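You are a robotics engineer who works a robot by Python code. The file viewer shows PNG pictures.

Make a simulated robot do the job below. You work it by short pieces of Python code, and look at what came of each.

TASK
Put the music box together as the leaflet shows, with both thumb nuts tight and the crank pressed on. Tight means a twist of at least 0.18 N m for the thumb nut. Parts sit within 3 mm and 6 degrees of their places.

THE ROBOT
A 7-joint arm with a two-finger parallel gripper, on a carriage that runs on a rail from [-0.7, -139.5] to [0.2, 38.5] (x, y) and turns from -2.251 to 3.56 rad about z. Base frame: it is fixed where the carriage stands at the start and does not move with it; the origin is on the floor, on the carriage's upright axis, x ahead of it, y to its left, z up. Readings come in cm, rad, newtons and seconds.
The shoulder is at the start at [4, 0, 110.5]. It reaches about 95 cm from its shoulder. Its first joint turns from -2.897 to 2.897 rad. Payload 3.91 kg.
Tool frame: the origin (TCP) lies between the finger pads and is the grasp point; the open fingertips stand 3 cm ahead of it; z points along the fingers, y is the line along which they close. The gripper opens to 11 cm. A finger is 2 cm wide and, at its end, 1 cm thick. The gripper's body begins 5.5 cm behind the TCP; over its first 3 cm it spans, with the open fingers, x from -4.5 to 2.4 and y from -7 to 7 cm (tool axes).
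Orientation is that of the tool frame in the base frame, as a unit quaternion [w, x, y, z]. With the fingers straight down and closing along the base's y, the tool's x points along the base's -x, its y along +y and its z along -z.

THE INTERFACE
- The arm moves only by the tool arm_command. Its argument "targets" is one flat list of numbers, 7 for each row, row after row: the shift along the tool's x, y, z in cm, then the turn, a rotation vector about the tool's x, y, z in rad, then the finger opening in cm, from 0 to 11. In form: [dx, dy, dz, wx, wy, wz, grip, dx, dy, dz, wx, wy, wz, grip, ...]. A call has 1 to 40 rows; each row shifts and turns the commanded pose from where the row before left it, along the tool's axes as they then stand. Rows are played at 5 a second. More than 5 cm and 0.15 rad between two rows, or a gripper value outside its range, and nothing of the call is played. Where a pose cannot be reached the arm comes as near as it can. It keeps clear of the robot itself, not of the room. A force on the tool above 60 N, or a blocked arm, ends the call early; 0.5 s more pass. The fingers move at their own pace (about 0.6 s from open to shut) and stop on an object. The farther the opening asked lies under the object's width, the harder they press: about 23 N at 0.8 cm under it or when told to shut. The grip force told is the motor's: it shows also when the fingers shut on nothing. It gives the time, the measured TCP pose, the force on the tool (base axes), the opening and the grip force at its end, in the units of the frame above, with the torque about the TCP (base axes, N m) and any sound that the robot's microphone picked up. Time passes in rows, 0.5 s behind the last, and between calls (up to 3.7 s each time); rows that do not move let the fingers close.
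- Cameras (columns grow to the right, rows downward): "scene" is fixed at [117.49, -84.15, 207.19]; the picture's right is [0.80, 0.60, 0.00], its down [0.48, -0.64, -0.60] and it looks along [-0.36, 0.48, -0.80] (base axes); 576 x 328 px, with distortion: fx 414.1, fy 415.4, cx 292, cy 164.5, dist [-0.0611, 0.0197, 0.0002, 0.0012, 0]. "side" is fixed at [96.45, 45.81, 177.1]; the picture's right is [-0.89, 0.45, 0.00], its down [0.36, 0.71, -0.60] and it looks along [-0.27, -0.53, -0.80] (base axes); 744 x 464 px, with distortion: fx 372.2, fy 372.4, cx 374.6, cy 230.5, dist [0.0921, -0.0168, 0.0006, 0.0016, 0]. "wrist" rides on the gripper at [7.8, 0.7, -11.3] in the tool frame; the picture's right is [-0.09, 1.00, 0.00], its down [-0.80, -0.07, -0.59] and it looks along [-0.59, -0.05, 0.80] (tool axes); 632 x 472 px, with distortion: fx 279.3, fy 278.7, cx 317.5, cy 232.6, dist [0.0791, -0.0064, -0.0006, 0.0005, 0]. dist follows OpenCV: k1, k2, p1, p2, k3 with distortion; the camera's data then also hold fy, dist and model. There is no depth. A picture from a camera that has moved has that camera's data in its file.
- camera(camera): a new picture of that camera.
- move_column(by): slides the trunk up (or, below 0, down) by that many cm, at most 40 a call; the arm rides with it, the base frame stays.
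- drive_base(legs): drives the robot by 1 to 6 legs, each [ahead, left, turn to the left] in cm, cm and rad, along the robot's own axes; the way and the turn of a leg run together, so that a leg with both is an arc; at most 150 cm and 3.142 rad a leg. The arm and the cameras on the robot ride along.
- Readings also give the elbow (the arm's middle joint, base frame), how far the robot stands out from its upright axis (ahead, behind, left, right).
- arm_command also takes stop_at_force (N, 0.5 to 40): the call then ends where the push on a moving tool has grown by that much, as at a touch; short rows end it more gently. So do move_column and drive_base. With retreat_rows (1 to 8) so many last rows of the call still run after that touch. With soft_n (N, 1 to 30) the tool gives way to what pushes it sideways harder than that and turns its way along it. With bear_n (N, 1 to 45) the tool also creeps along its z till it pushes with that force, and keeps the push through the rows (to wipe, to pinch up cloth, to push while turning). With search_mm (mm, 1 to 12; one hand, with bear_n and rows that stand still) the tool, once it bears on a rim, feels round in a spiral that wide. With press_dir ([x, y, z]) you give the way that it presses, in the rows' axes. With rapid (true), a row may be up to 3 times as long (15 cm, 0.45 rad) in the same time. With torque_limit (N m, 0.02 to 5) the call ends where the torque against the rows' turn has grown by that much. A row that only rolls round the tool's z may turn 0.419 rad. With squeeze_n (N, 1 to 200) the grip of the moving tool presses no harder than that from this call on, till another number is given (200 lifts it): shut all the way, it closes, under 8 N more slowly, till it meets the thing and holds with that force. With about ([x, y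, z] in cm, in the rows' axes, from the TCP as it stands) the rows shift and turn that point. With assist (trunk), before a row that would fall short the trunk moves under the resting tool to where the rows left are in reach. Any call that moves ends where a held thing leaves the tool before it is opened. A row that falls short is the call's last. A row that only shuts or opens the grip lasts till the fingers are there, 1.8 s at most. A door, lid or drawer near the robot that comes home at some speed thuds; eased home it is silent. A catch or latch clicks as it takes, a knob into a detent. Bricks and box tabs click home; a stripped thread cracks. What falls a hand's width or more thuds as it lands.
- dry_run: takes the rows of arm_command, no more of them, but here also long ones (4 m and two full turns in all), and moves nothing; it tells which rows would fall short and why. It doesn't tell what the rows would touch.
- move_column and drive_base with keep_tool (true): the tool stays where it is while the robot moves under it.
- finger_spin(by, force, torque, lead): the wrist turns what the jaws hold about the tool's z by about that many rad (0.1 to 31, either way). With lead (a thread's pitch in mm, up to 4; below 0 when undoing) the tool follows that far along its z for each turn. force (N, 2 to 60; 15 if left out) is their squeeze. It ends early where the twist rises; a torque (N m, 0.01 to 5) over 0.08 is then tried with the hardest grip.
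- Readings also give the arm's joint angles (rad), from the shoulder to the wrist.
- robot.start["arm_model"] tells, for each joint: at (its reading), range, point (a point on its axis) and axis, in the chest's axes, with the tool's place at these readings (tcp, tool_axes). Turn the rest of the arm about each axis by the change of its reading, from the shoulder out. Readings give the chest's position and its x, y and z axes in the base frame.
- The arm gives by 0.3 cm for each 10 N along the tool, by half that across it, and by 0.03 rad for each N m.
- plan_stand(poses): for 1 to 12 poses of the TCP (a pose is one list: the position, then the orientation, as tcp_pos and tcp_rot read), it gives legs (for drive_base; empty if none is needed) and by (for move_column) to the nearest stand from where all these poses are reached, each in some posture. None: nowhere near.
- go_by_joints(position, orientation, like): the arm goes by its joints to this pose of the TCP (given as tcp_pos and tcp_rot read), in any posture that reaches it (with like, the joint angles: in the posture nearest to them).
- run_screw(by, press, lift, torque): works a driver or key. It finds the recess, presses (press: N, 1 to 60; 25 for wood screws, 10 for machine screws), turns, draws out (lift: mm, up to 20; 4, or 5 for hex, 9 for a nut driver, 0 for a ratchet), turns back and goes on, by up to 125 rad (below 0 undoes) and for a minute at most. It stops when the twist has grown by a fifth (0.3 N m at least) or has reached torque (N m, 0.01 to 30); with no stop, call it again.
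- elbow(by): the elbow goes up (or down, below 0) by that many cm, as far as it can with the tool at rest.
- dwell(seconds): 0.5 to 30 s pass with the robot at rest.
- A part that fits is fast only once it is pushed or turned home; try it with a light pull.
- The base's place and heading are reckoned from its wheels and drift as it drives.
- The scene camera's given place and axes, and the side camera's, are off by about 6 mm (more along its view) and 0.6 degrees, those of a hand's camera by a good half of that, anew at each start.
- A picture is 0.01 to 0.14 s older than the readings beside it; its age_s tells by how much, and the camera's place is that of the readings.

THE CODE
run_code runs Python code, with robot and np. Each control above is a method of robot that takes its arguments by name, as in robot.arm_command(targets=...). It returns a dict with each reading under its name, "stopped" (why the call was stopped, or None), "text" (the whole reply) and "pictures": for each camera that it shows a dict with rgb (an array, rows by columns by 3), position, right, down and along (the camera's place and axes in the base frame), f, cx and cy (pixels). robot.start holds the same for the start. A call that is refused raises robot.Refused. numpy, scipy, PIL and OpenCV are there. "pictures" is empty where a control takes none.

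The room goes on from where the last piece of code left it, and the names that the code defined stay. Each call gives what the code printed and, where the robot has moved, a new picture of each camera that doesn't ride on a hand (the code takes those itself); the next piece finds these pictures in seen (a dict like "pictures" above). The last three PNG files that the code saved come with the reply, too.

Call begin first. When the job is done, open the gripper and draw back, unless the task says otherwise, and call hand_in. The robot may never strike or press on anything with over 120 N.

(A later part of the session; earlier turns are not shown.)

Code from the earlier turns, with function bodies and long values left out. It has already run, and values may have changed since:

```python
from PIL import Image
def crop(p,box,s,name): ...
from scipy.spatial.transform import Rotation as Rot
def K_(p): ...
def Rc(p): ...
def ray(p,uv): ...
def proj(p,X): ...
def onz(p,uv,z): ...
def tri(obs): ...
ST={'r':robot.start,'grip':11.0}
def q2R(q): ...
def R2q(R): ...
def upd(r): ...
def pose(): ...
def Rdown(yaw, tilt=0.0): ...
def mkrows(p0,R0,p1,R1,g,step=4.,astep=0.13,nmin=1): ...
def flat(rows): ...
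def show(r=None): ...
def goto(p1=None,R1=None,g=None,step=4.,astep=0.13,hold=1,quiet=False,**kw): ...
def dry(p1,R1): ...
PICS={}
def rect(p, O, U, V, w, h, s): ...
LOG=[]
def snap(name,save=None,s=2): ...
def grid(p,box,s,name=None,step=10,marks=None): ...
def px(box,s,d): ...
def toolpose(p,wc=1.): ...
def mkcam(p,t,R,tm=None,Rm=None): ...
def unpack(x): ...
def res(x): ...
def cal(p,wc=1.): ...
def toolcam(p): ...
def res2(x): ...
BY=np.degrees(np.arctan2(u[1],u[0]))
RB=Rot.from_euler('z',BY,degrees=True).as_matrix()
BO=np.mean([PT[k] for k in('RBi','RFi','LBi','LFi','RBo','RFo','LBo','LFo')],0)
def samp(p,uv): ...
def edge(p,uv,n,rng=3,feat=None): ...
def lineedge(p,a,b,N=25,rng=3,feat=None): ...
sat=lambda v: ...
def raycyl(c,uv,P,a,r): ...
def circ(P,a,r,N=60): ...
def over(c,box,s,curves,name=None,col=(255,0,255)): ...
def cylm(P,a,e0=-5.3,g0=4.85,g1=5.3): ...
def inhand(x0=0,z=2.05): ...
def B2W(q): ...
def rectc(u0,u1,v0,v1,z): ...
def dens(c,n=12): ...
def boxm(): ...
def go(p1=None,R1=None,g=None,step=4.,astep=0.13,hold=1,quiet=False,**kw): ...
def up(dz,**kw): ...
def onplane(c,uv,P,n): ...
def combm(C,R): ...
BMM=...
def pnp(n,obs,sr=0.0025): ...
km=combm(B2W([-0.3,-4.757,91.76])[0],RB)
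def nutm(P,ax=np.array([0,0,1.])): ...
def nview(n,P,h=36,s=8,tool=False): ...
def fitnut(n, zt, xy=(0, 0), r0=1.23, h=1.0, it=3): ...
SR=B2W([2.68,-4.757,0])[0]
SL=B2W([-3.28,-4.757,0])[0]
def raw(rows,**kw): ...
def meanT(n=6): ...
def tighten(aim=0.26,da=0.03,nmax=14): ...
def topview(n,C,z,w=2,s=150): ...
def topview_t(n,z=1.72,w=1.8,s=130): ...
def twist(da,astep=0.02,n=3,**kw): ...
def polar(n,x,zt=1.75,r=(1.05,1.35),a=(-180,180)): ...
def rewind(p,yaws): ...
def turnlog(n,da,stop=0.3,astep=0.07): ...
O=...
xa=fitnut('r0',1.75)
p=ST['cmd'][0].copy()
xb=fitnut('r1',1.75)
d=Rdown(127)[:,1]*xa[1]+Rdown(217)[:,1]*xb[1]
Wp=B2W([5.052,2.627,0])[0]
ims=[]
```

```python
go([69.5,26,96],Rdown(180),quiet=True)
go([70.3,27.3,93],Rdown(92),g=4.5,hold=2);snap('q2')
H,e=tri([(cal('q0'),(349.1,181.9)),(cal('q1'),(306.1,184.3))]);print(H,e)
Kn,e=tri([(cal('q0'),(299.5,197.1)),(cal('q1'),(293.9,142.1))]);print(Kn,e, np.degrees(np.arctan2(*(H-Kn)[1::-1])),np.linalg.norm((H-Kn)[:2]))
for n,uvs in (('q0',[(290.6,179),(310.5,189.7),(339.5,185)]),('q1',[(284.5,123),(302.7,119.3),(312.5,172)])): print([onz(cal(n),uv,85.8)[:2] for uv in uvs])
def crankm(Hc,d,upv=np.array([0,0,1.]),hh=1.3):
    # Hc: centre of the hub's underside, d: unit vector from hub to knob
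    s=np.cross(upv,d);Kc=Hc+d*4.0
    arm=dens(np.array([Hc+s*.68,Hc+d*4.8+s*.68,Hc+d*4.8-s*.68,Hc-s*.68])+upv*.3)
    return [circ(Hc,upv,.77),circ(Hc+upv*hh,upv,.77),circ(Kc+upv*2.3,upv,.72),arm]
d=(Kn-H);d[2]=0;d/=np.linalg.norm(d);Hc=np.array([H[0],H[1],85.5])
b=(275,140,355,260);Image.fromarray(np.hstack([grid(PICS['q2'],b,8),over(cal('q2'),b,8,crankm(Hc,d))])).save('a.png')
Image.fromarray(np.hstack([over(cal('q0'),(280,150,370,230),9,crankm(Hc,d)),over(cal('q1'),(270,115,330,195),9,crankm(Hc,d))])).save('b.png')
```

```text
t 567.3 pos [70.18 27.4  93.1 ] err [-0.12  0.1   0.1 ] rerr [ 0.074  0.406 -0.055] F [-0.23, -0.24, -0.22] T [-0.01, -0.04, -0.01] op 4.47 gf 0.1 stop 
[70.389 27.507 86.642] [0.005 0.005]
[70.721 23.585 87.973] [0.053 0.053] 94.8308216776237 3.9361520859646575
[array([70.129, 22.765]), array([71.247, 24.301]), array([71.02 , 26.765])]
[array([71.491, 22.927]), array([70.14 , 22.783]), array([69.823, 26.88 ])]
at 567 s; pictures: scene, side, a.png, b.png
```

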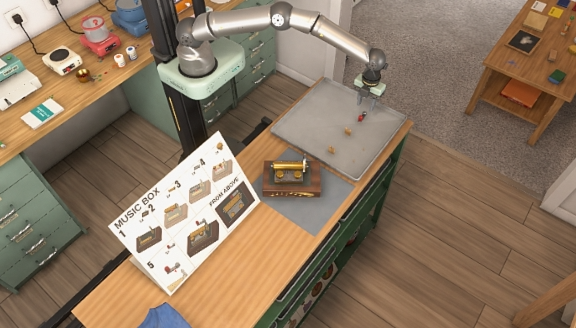

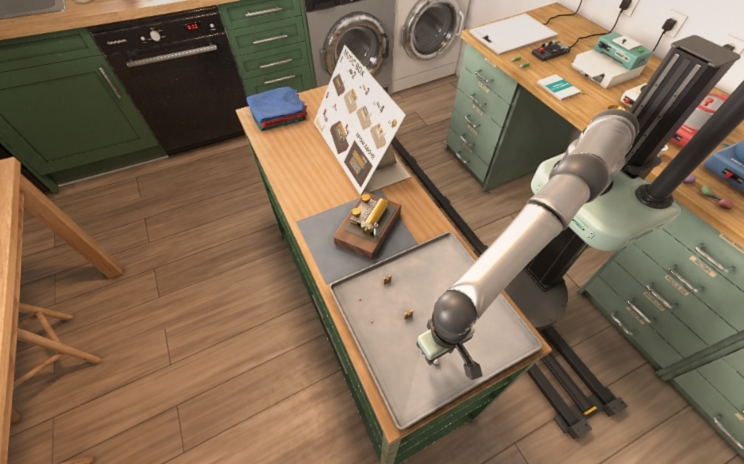

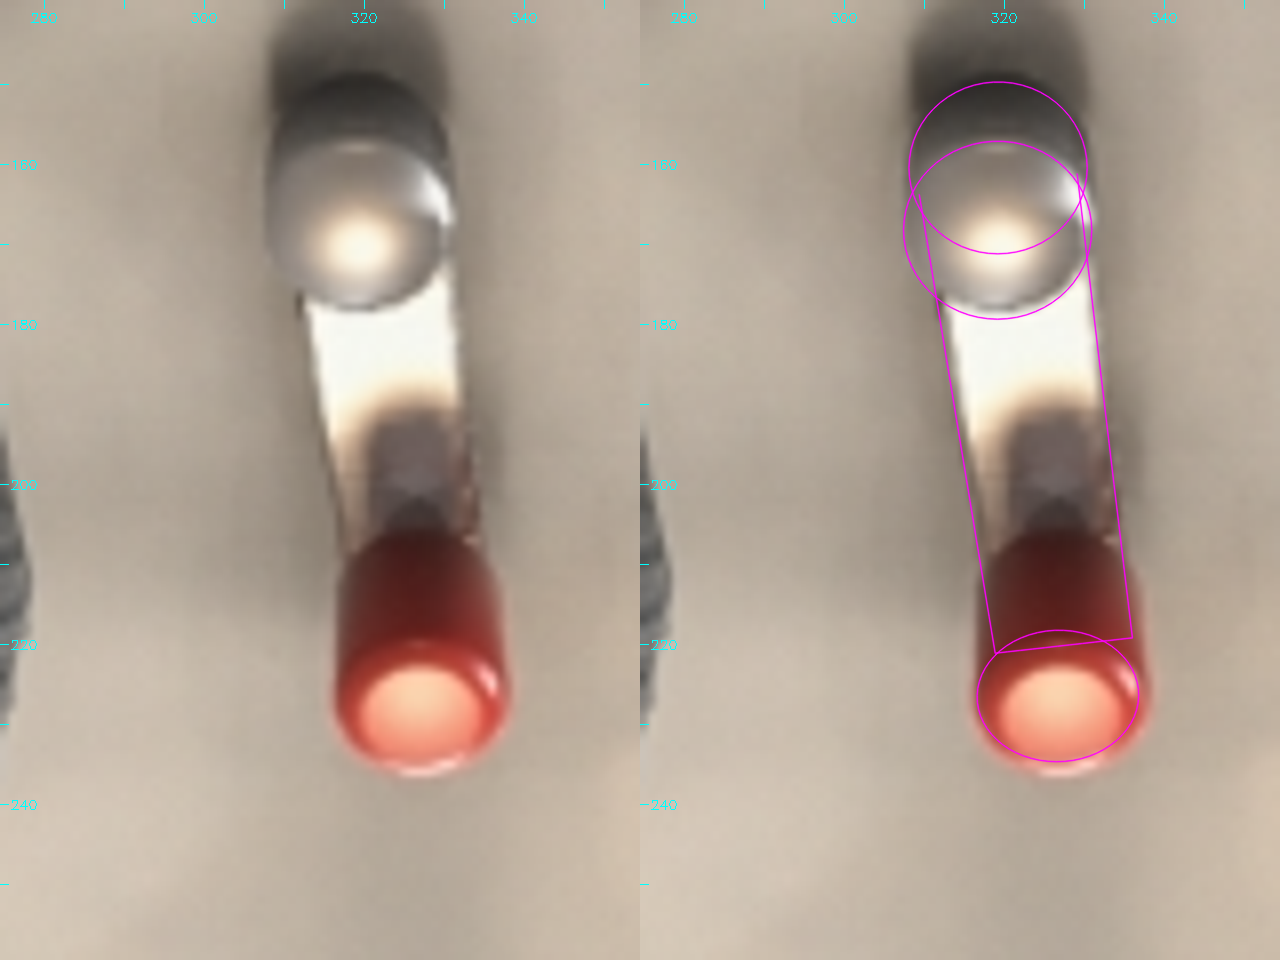

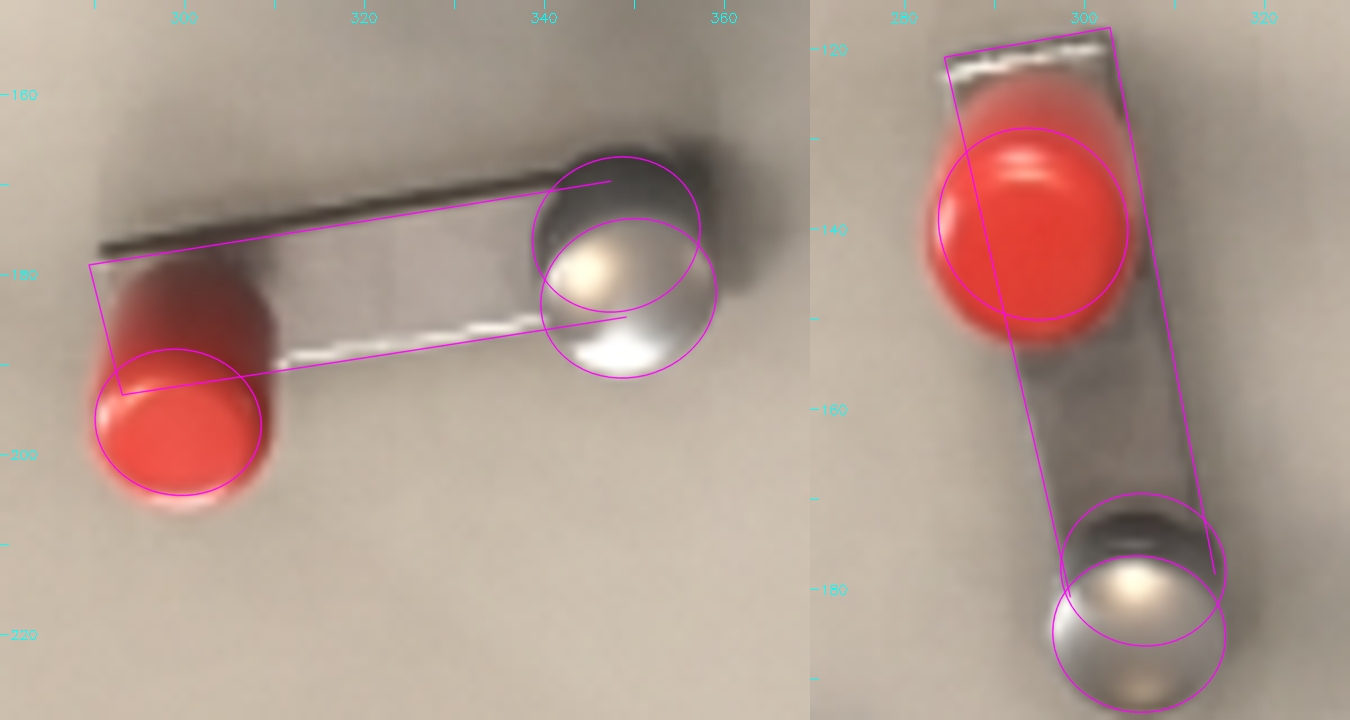

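```python
go([70.47,27.48,91],Rdown(95),g=3.2,hold=1)
go([70.47,27.48,89],step=0.5,hold=0,stop_at_force=2.5)
r=go([70.47,27.48,88.0],step=0.1,hold=0,stop_at_force=2.5)
up(0.15,hold=2);snap('q3')
ut=np.array([0,0,-1.]);dt=np.array([-1.,0,0])
b=(275,160,365,280);Image.fromarray(np.hstack([grid(PICS['q3'],b,8),over(toolcam('q3'),b,8,crankm(np.array([0,0,3.13]),dt,ut,1.25))])).save('a.png')
```

```text
t 568.0 pos [70.32 27.59 91.03] err [-0.15  0.11  0.03] rerr [-0.099  0.401  0.106] F [-0.5, 0.1, -0.3] T [0.0, -0.01, 0.0] op 3.17 gf 0.1 stop 
t 569.2 pos [70.28 27.62 89.19] err [-0.19  0.14  0.19] rerr [-0.099  0.401  0.106] F [-0.3, -0.7, 0.1] T [0.01, 0.01, 0.02] op 3.17 gf 0.2 stop 
t 571.5 pos [70.41 27.45 88.56] err [-0.06 -0.03  0.  ] rerr [-0.099  0.401  0.19 ] F [1.5, -0.2, 0.1] T [0.01, -0.01, 0.0] op 3.17 gf 0.1 stop stopped in row 9: the force on the tool changed by as much as was asked; the commanded pose now lies on the row's line, as far along as the tool got
t 572.1 pos [70.33 27.57 88.69] err [-0.14  0.09 -0.02] rerr [-0.099  0.401  0.106] F [0.35, -0.18, 0.24] T [-0.02, 0.03, 0.01] op 3.17 gf 0.1 stop
at 572 s; pictures: scene, side, a.png
```

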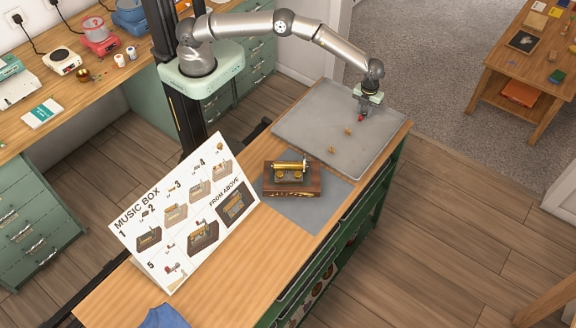

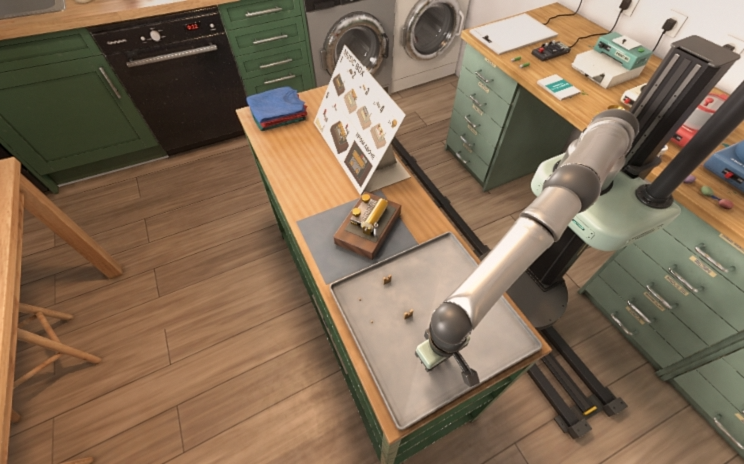

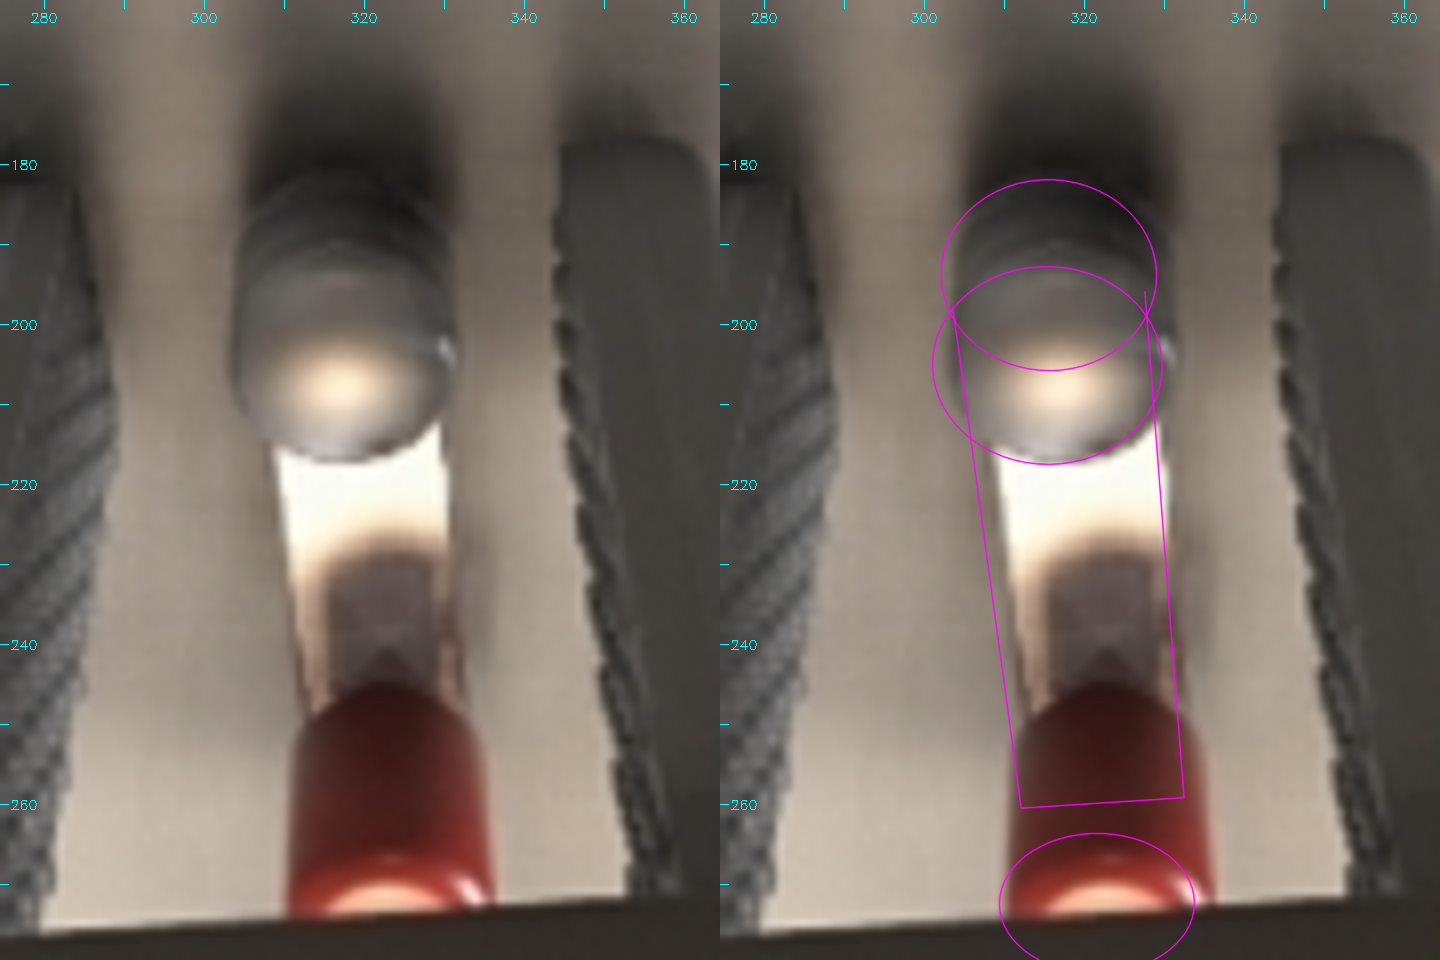

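```python
c=ST['cmd'];go(c[0]+c[1]@[0.02,0.1,0],hold=1,quiet=True)
go(g=2.0,hold=2,quiet=True);go(g=0,hold=5);snap('q4')
up(1.5,step=0.5,quiet=True);up(10,step=2.5,hold=2);snap('q5')
b=(285,165,350,280);Image.fromarray(np.hstack([grid(PICS['q5'],b,8)]+[over(toolcam(n),b,8,crankm(np.array([0,0,3.13]),dt,ut,1.25)) for n in('q4','q5')])).save('a.png')
```

```text
t 575.4 pos [70.46 27.64 88.65] err [-0.108  0.131 -0.06 ] rerr [-0.099  0.401  0.106] F [0.15, -0.05, 0.02] T [-0.02, -0.01, -0.02] op 1.53 gf 22.6 stop 
t 577.8 pos [ 70.41  27.54 100.29] err [-0.158  0.031  0.08 ] rerr [-0.099  0.401 -0.056] F [0.05, -0.52, -0.01] T [0.04, -0.01, -0.02] op 1.53 gf 22.6 stop
at 578 s; pictures: scene, side, a.png
```

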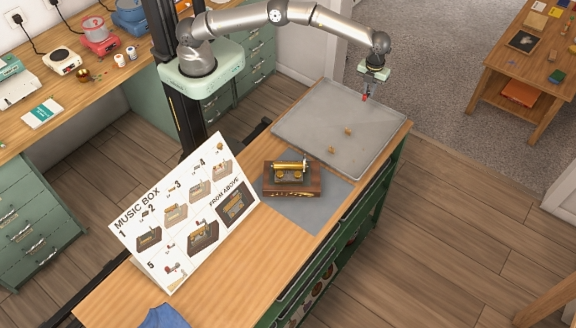

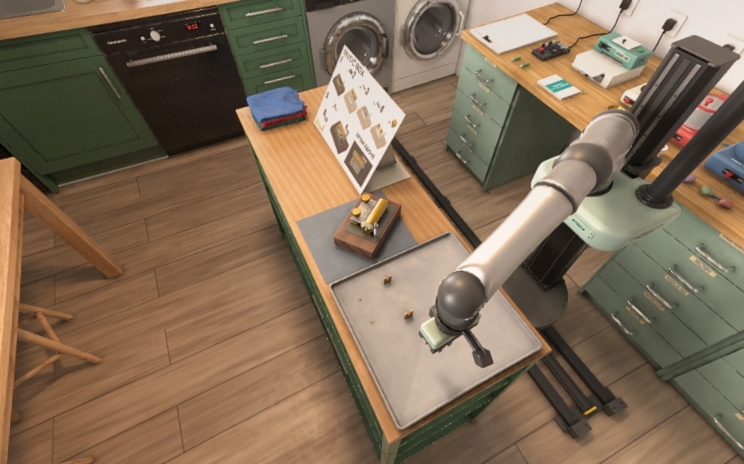

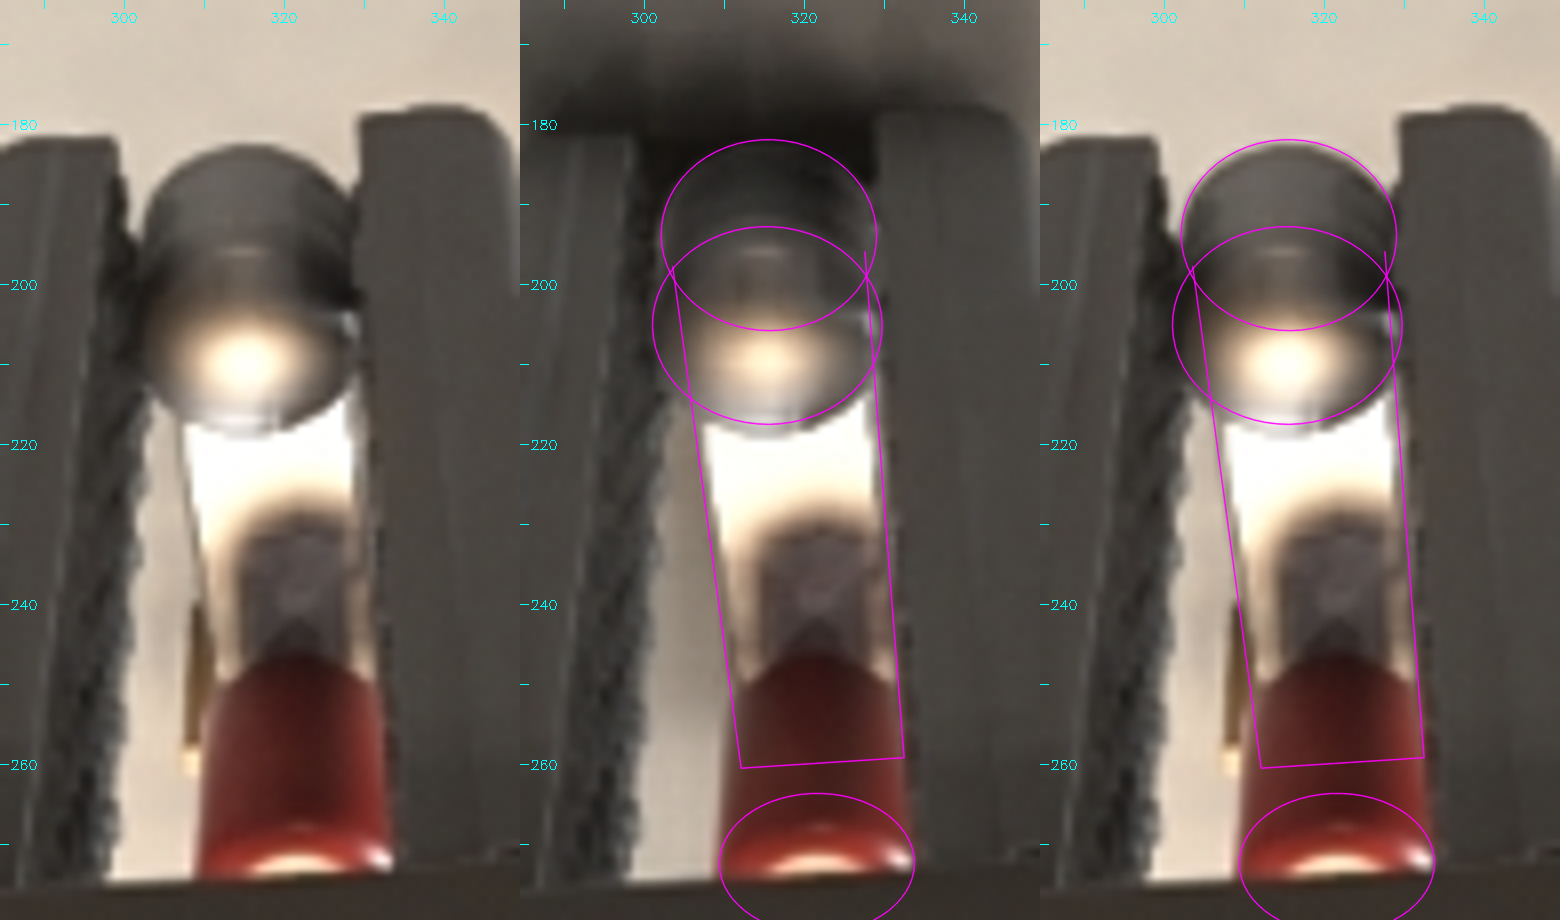

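```python
L=LOG[-8:];dp=np.mean([l[2]-l[0] for l in L],0); dR=Rot.from_matrix([l[3]@l[1].T for l in L]).mean().as_matrix(); print(dp,np.degrees(Rot.from_matrix(dR).as_rotvec()))
ST['cmd']=(ST['cmd'][0]+dp,dR@ST['cmd'][1]);LOG.clear()
go([67,10,104],Rdown(70),step=3,quiet=True)
r=upd(robot.elbow(by=8));print(r['elbow'])
go(Wp+[0,0,104],Rdown(BY),step=3,quiet=True)
go(Wp+[0,0,101],step=1,hold=2,stop_at_force=3);snap('w3')
go(Wp+[0,0,99.1],step=1,hold=2,stop_at_force=3);snap('w4')
shaft=[circ(Wp+[0,0,95.25],[0,0,1],.15),circ(Wp+[0,0,94.4],[0,0,1],.53),circ(Wp+[0,0,89.35],[0,0,1],.53)]
Image.fromarray(np.hstack([over(cal(n),(270,100,460,230),4,boxm()[:-1]+shaft) for n in('w3',)]+[over(cal('w4'),(270,100,460,230),4,boxm()[:-1]+shaft)])).save('b.png')
grid(PICS['w4'],(270,100,470,230),7.5,'a.png');
```

```text
[-0.132  0.087  0.009] [-0.099  0.401  0.086]
[32.75, 7.56, 135.17]
t 584.6 pos [ 67.39  -9.96 100.73] err [-0.036 -0.076 -0.27 ] rerr [ 0.216 -0.291  0.147] F [0.4, -0.09, 0.11] T [-0.04, -0.01, -0.01] op 1.53 gf 22.8 stop 
t 585.9 pos [67.53 -9.96 98.79] err [ 0.104 -0.076 -0.31 ] rerr [ 0.216 -0.291  0.147] F [0.02, -0.02, -0.53] T [0.02, 0.0, -0.02] op 1.53 gf 23.0 stop
at 586 s; pictures: scene, side, b.png, a.png
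```

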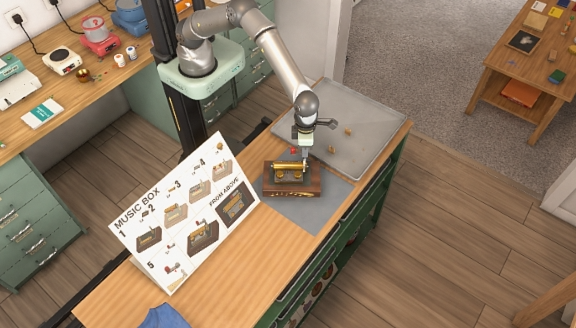

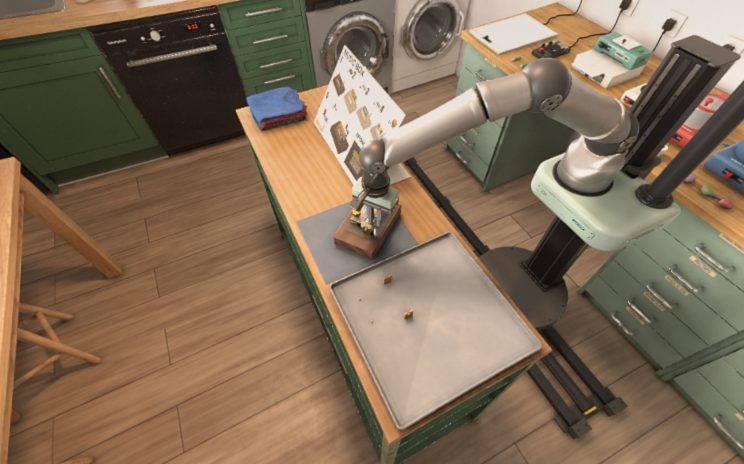

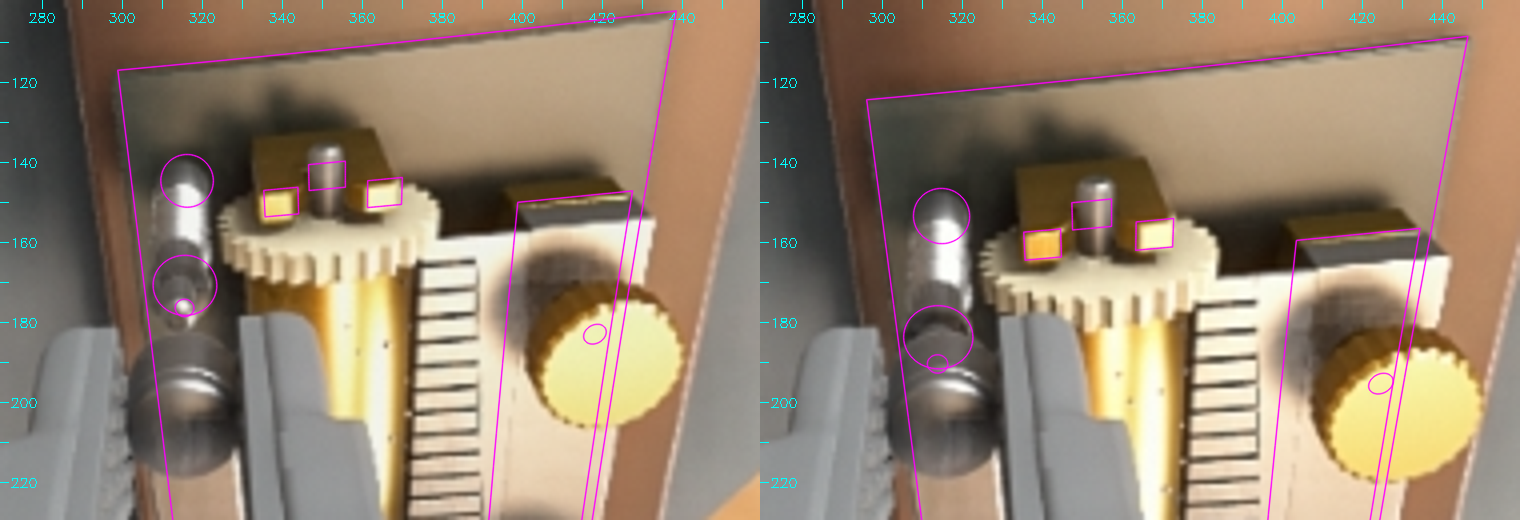

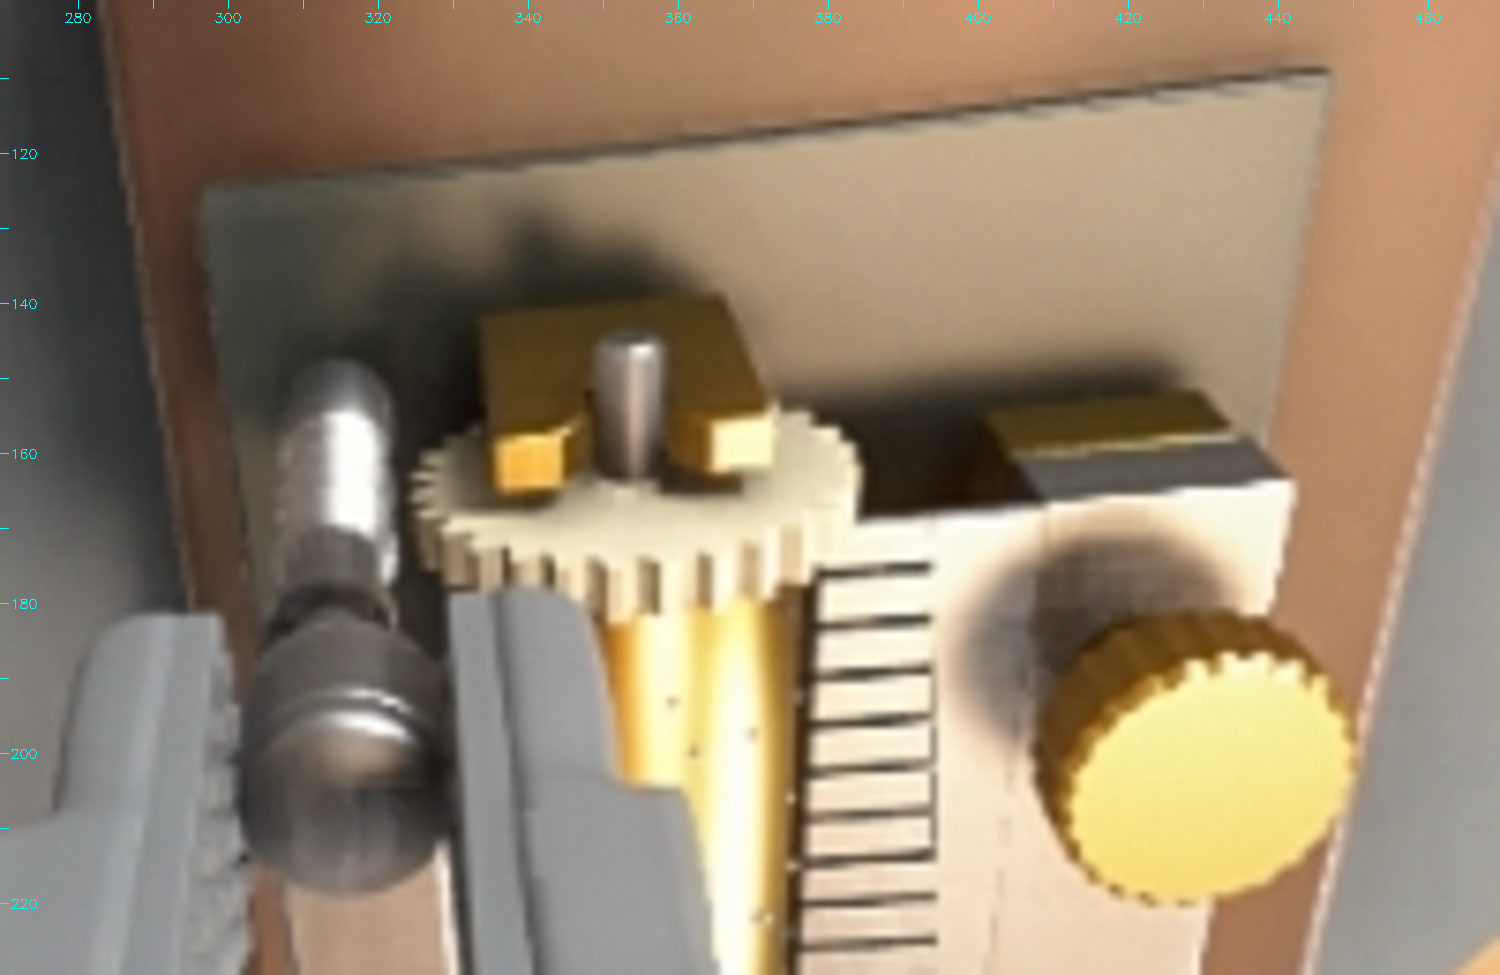

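```python
t2,R2=pnp('w4',px((270,100),7.5,dict(P_RB=(200,188),P_RF=(1332,72),RBo=(494,439),RBi=(497,491),RFo=(773,416),RFi=(772,466),B_RB=(1020,458),B_RF=(1241,432))))
St=(B2W([BMM['W']])-t2)@R2;print(St, 'tool z',R2[:,2],'yaw',np.degrees(np.arctan2(R2[1,0],R2[0,0])))
# take the fitted pose as the commanded one
ST['cmd']=(t2,R2)
tgt=Wp+Rdown(BY)@[0.04,0,0]
go(tgt+[0,0,98.8],Rdown(BY),hold=2);snap('w5')
r=go(tgt+[0,0,97.2],step=0.08,hold=0,stop_at_force=3);snap('w6')
Image.fromarray(np.hstack([over(cal(n),(280,130,400,250),6,boxm()[:-1]+shaft) for n in('w5','w6')])).save('a.png')
```

```text
w4 pose-cmd [ 0.072 -0.095 -0.3  ] [ 0.215 -0.237  0.067] rms px 0.44933927771359716
[[-0.021 -0.118  3.55 ]] tool z [ 0.004  0.004 -1.   ] yaw 36.53589108005458
t 586.6 pos [67.52 -9.86 98.88] err [0.062 0.    0.08 ] rerr [-0.036  0.109  0.002] F [-0.15, -0.16, -0.19] T [0.04, -0.02, -0.03] op 1.53 gf 22.9 stop 
t 590.9 pos [67.54 -9.85 97.62] err [0.082 0.01  0.   ] rerr [-0.072  0.218  0.002] F [1.1, -0.5, 0.1] T [0.0, 0.05, -0.01] op 1.53 gf 22.8 stop stopped in row 19: the force on the tool changed by as much as was asked; the commanded pose now lies on the row's line, as far along as the tool got
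    {'heard': 'snap'}
at 591 s; pictures: scene, side, a.png
```

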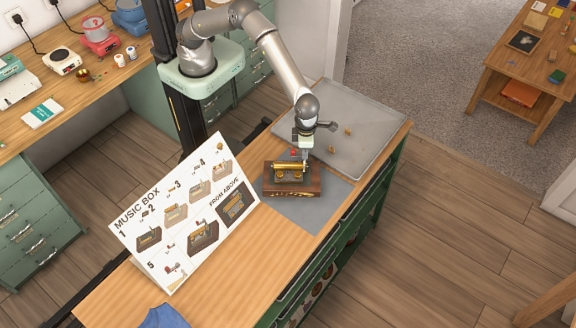

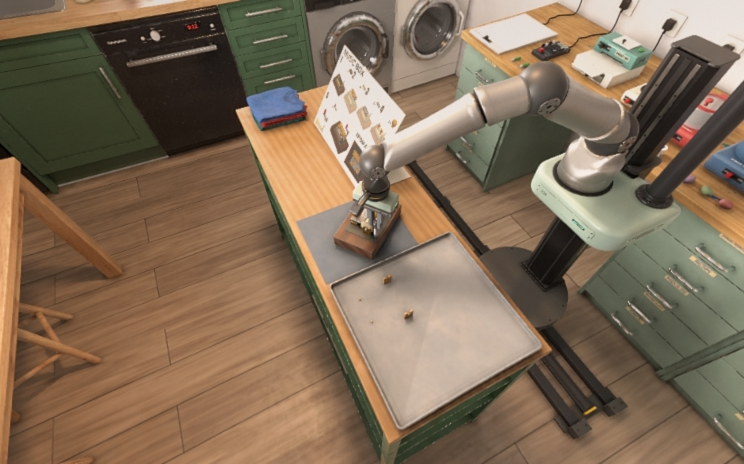

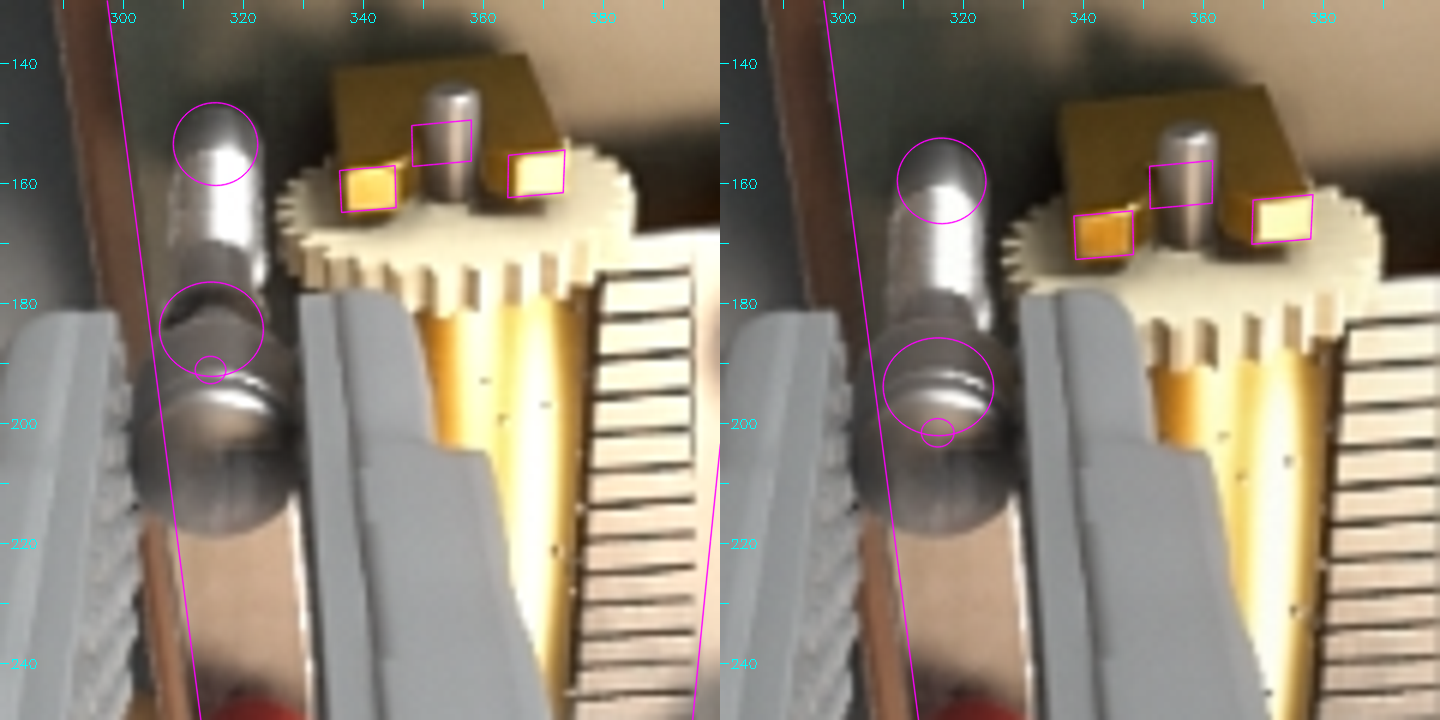

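```python
z0=ST['cmd'][0].copy()
for dz in (-0.2,-0.4,-0.55):
    r=go(z0+[0,0,dz],step=0.07,hold=3)
    if r.get('mean force',r['force'])[2]>14: break
snap('w7')
go(z0,step=0.1,hold=3)
r=go(z0+[0,0,0.08],step=0.04,hold=3)
if r['mean force'][2]>-2.5: r=go(z0+[0,0,0.16],step=0.04,hold=3)
snap('w8')
Image.fromarray(np.hstack([over(cal(n),(280,130,400,250),6,boxm()[:-1]+shaft) for n in('w7','w8')])).save('a.png')
```

```text
t 592.2 pos [67.54 -9.85 97.62] err [0.082 0.01  0.2  ] rerr [-0.036  0.109  0.002] F [0.12, -0.02, 4.32] T [0.02, 0.03, -0.02] op 1.53 gf 23.0 stop 
t 593.5 pos [67.53 -9.85 97.62] err [0.072 0.01  0.4  ] rerr [-0.145  0.073  0.002] F [-0.33, -0.08, 7.95] T [-0.04, 0.08, 0.0] op 1.53 gf 23.0 stop 
t 594.8 pos [67.53 -9.85 97.61] err [0.072 0.01  0.54 ] rerr [-0.145  0.073  0.002] F [-0.94, 0.11, 10.34] T [-0.01, 0.07, 0.01] op 1.53 gf 22.7 stop 
t 596.7 pos [67.54 -9.85 97.61] err [ 0.082  0.01  -0.01 ] rerr [-0.145  0.073  0.002] F [0.48, -0.11, 0.41] T [-0.03, -0.02, 0.01] op 1.53 gf 22.7 stop 
t 597.8 pos [67.54 -9.85 97.61] err [ 0.082  0.01  -0.09 ] rerr [-0.145  0.073  0.002] F [-0.11, -0.18, -0.12] T [0.01, 0.0, 0.01] op 1.53 gf 22.8 stop 
t 598.9 pos [67.54 -9.85 97.61] err [ 0.082  0.01  -0.17 ] rerr [-0.181  0.182  0.002] F [-2.01, -1.43, -2.04] T [-0.04, -0.01, 0.01] op 1.53 gf 22.8 stop
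at 599 s; pictures: scene, side, a.png
```

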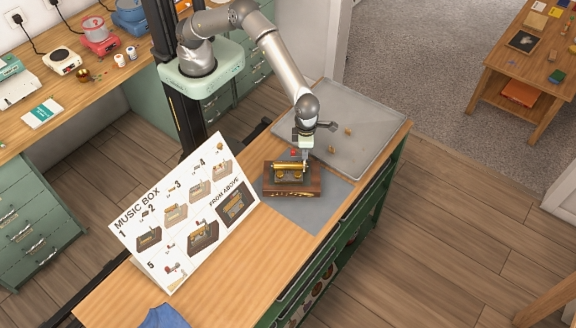

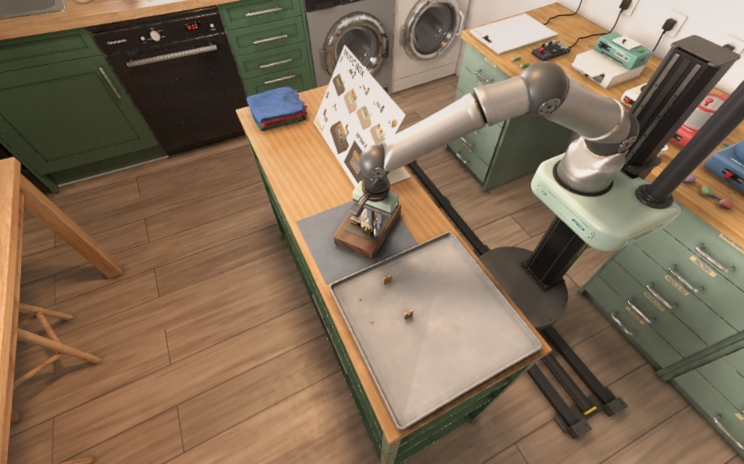

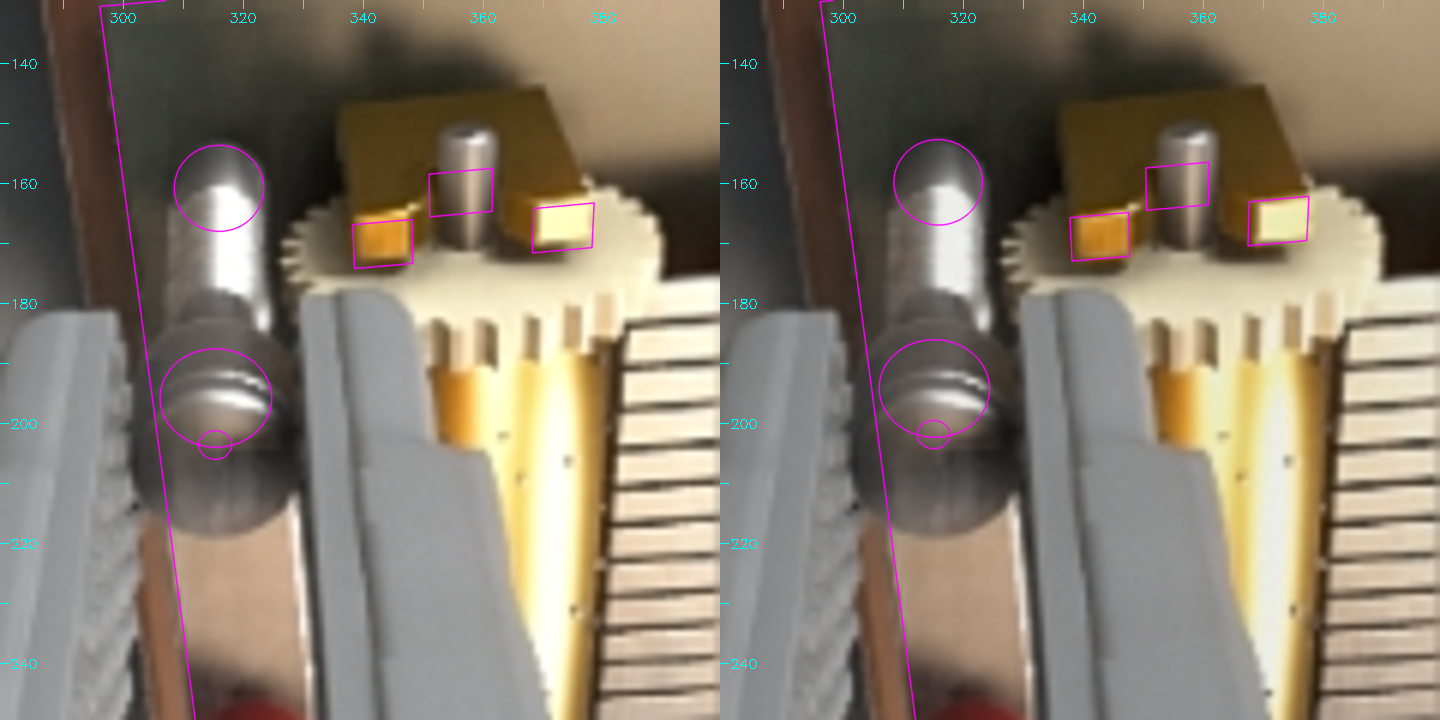

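```python
go(z0+[0,0,-1.0],step=0.12,hold=3)
go(z0,step=0.15,hold=2)
r=go(z0+[0,0,0.22],step=0.04,hold=3)
go(z0+[0,0,0.05],step=0.05,hold=2)
go(g=3.2,hold=4)
up(5.5,step=1,stop_at_force=4)
go(BO+[0,0,104],Rdown(BY+90),g=11,hold=2);snap('z0')
ckm=crankm(Wp+[0,0,94.45],-RB[:,0],hh=1.25)
over(cal('z0'),(190,60,470,240),5.4,boxm()[:1]+ckm,'a.png')
go(BO+[0,0,104]+RB[:,1]*5,Rdown(BY+90,-30),quiet=True)
go(Wp+[0,0,100]+RB[:,1]*5.5-RB[:,0]*2,step=1,hold=2,stop_at_force=4);snap('z1')
grid(PICS['z1'],(180,70,420,260),6,'b.png');
```

```text
t 601.6 pos [67.61 -9.86 97.32] err [0.152 0.    0.7  ] rerr [-0.073 -0.145  0.002] F [-2.51, 0.54, 14.44] T [0.05, 0.06, 0.01] op 1.53 gf 22.5 stop 
t 603.5 pos [67.62 -9.86 97.32] err [ 0.162  0.    -0.3  ] rerr [-0.109 -0.036  0.002] F [-0.14, 0.19, -4.77] T [0.0, -0.06, -0.02] op 1.53 gf 23.2 stop 
t 605.4 pos [67.56 -9.82 97.65] err [ 0.102  0.04  -0.19 ] rerr [0.    0.    0.147] F [-0.18, -0.21, 0.05] T [0.0, 0.0, -0.03] op 1.53 gf 22.6 stop 
    {'heard': 'pop'}
t 606.7 pos [67.51 -9.77 97.61] err [ 0.052  0.09  -0.06 ] rerr [0.    0.    0.147] F [0.33, -0.09, -0.35] T [0.03, 0.02, -0.02] op 1.53 gf 22.9 stop 
t 608.1 pos [67.51 -9.76 97.61] err [ 0.052  0.1   -0.06 ] rerr [0.    0.    0.147] F [0.07, -0.14, -0.14] T [-0.04, -0.02, -0.02] op 3.22 gf 0.0 stop 
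t 610.7 pos [ 67.56  -9.71 103.15] err [ 0.102  0.15  -0.02 ] rerr [-0.109 -0.036  0.147] F [-0.4, 1.0, 0.2] T [0.02, -0.01, 0.0] op 3.22 gf 0.0 stop 
t 613.8 pos [ 65.   -15.   103.94] err [ 0.075 -0.001 -0.06 ] rerr [ 0.051 -0.154  0.042] F [-0.31, 0.32, 0.33] T [0.03, -0.01, 0.0] op 11.02 gf 0.1 stop 
t 618.4 pos [62.69 -6.71 99.91] err [ 0.142 -0.06  -0.09 ] rerr [0.203 0.332 0.15 ] F [0.56, -0.22, 0.11] T [-0.03, 0.01, -0.02] op 11.02 gf 0.0 stop
at 618 s; pictures: scene, side, a.png, b.png
```

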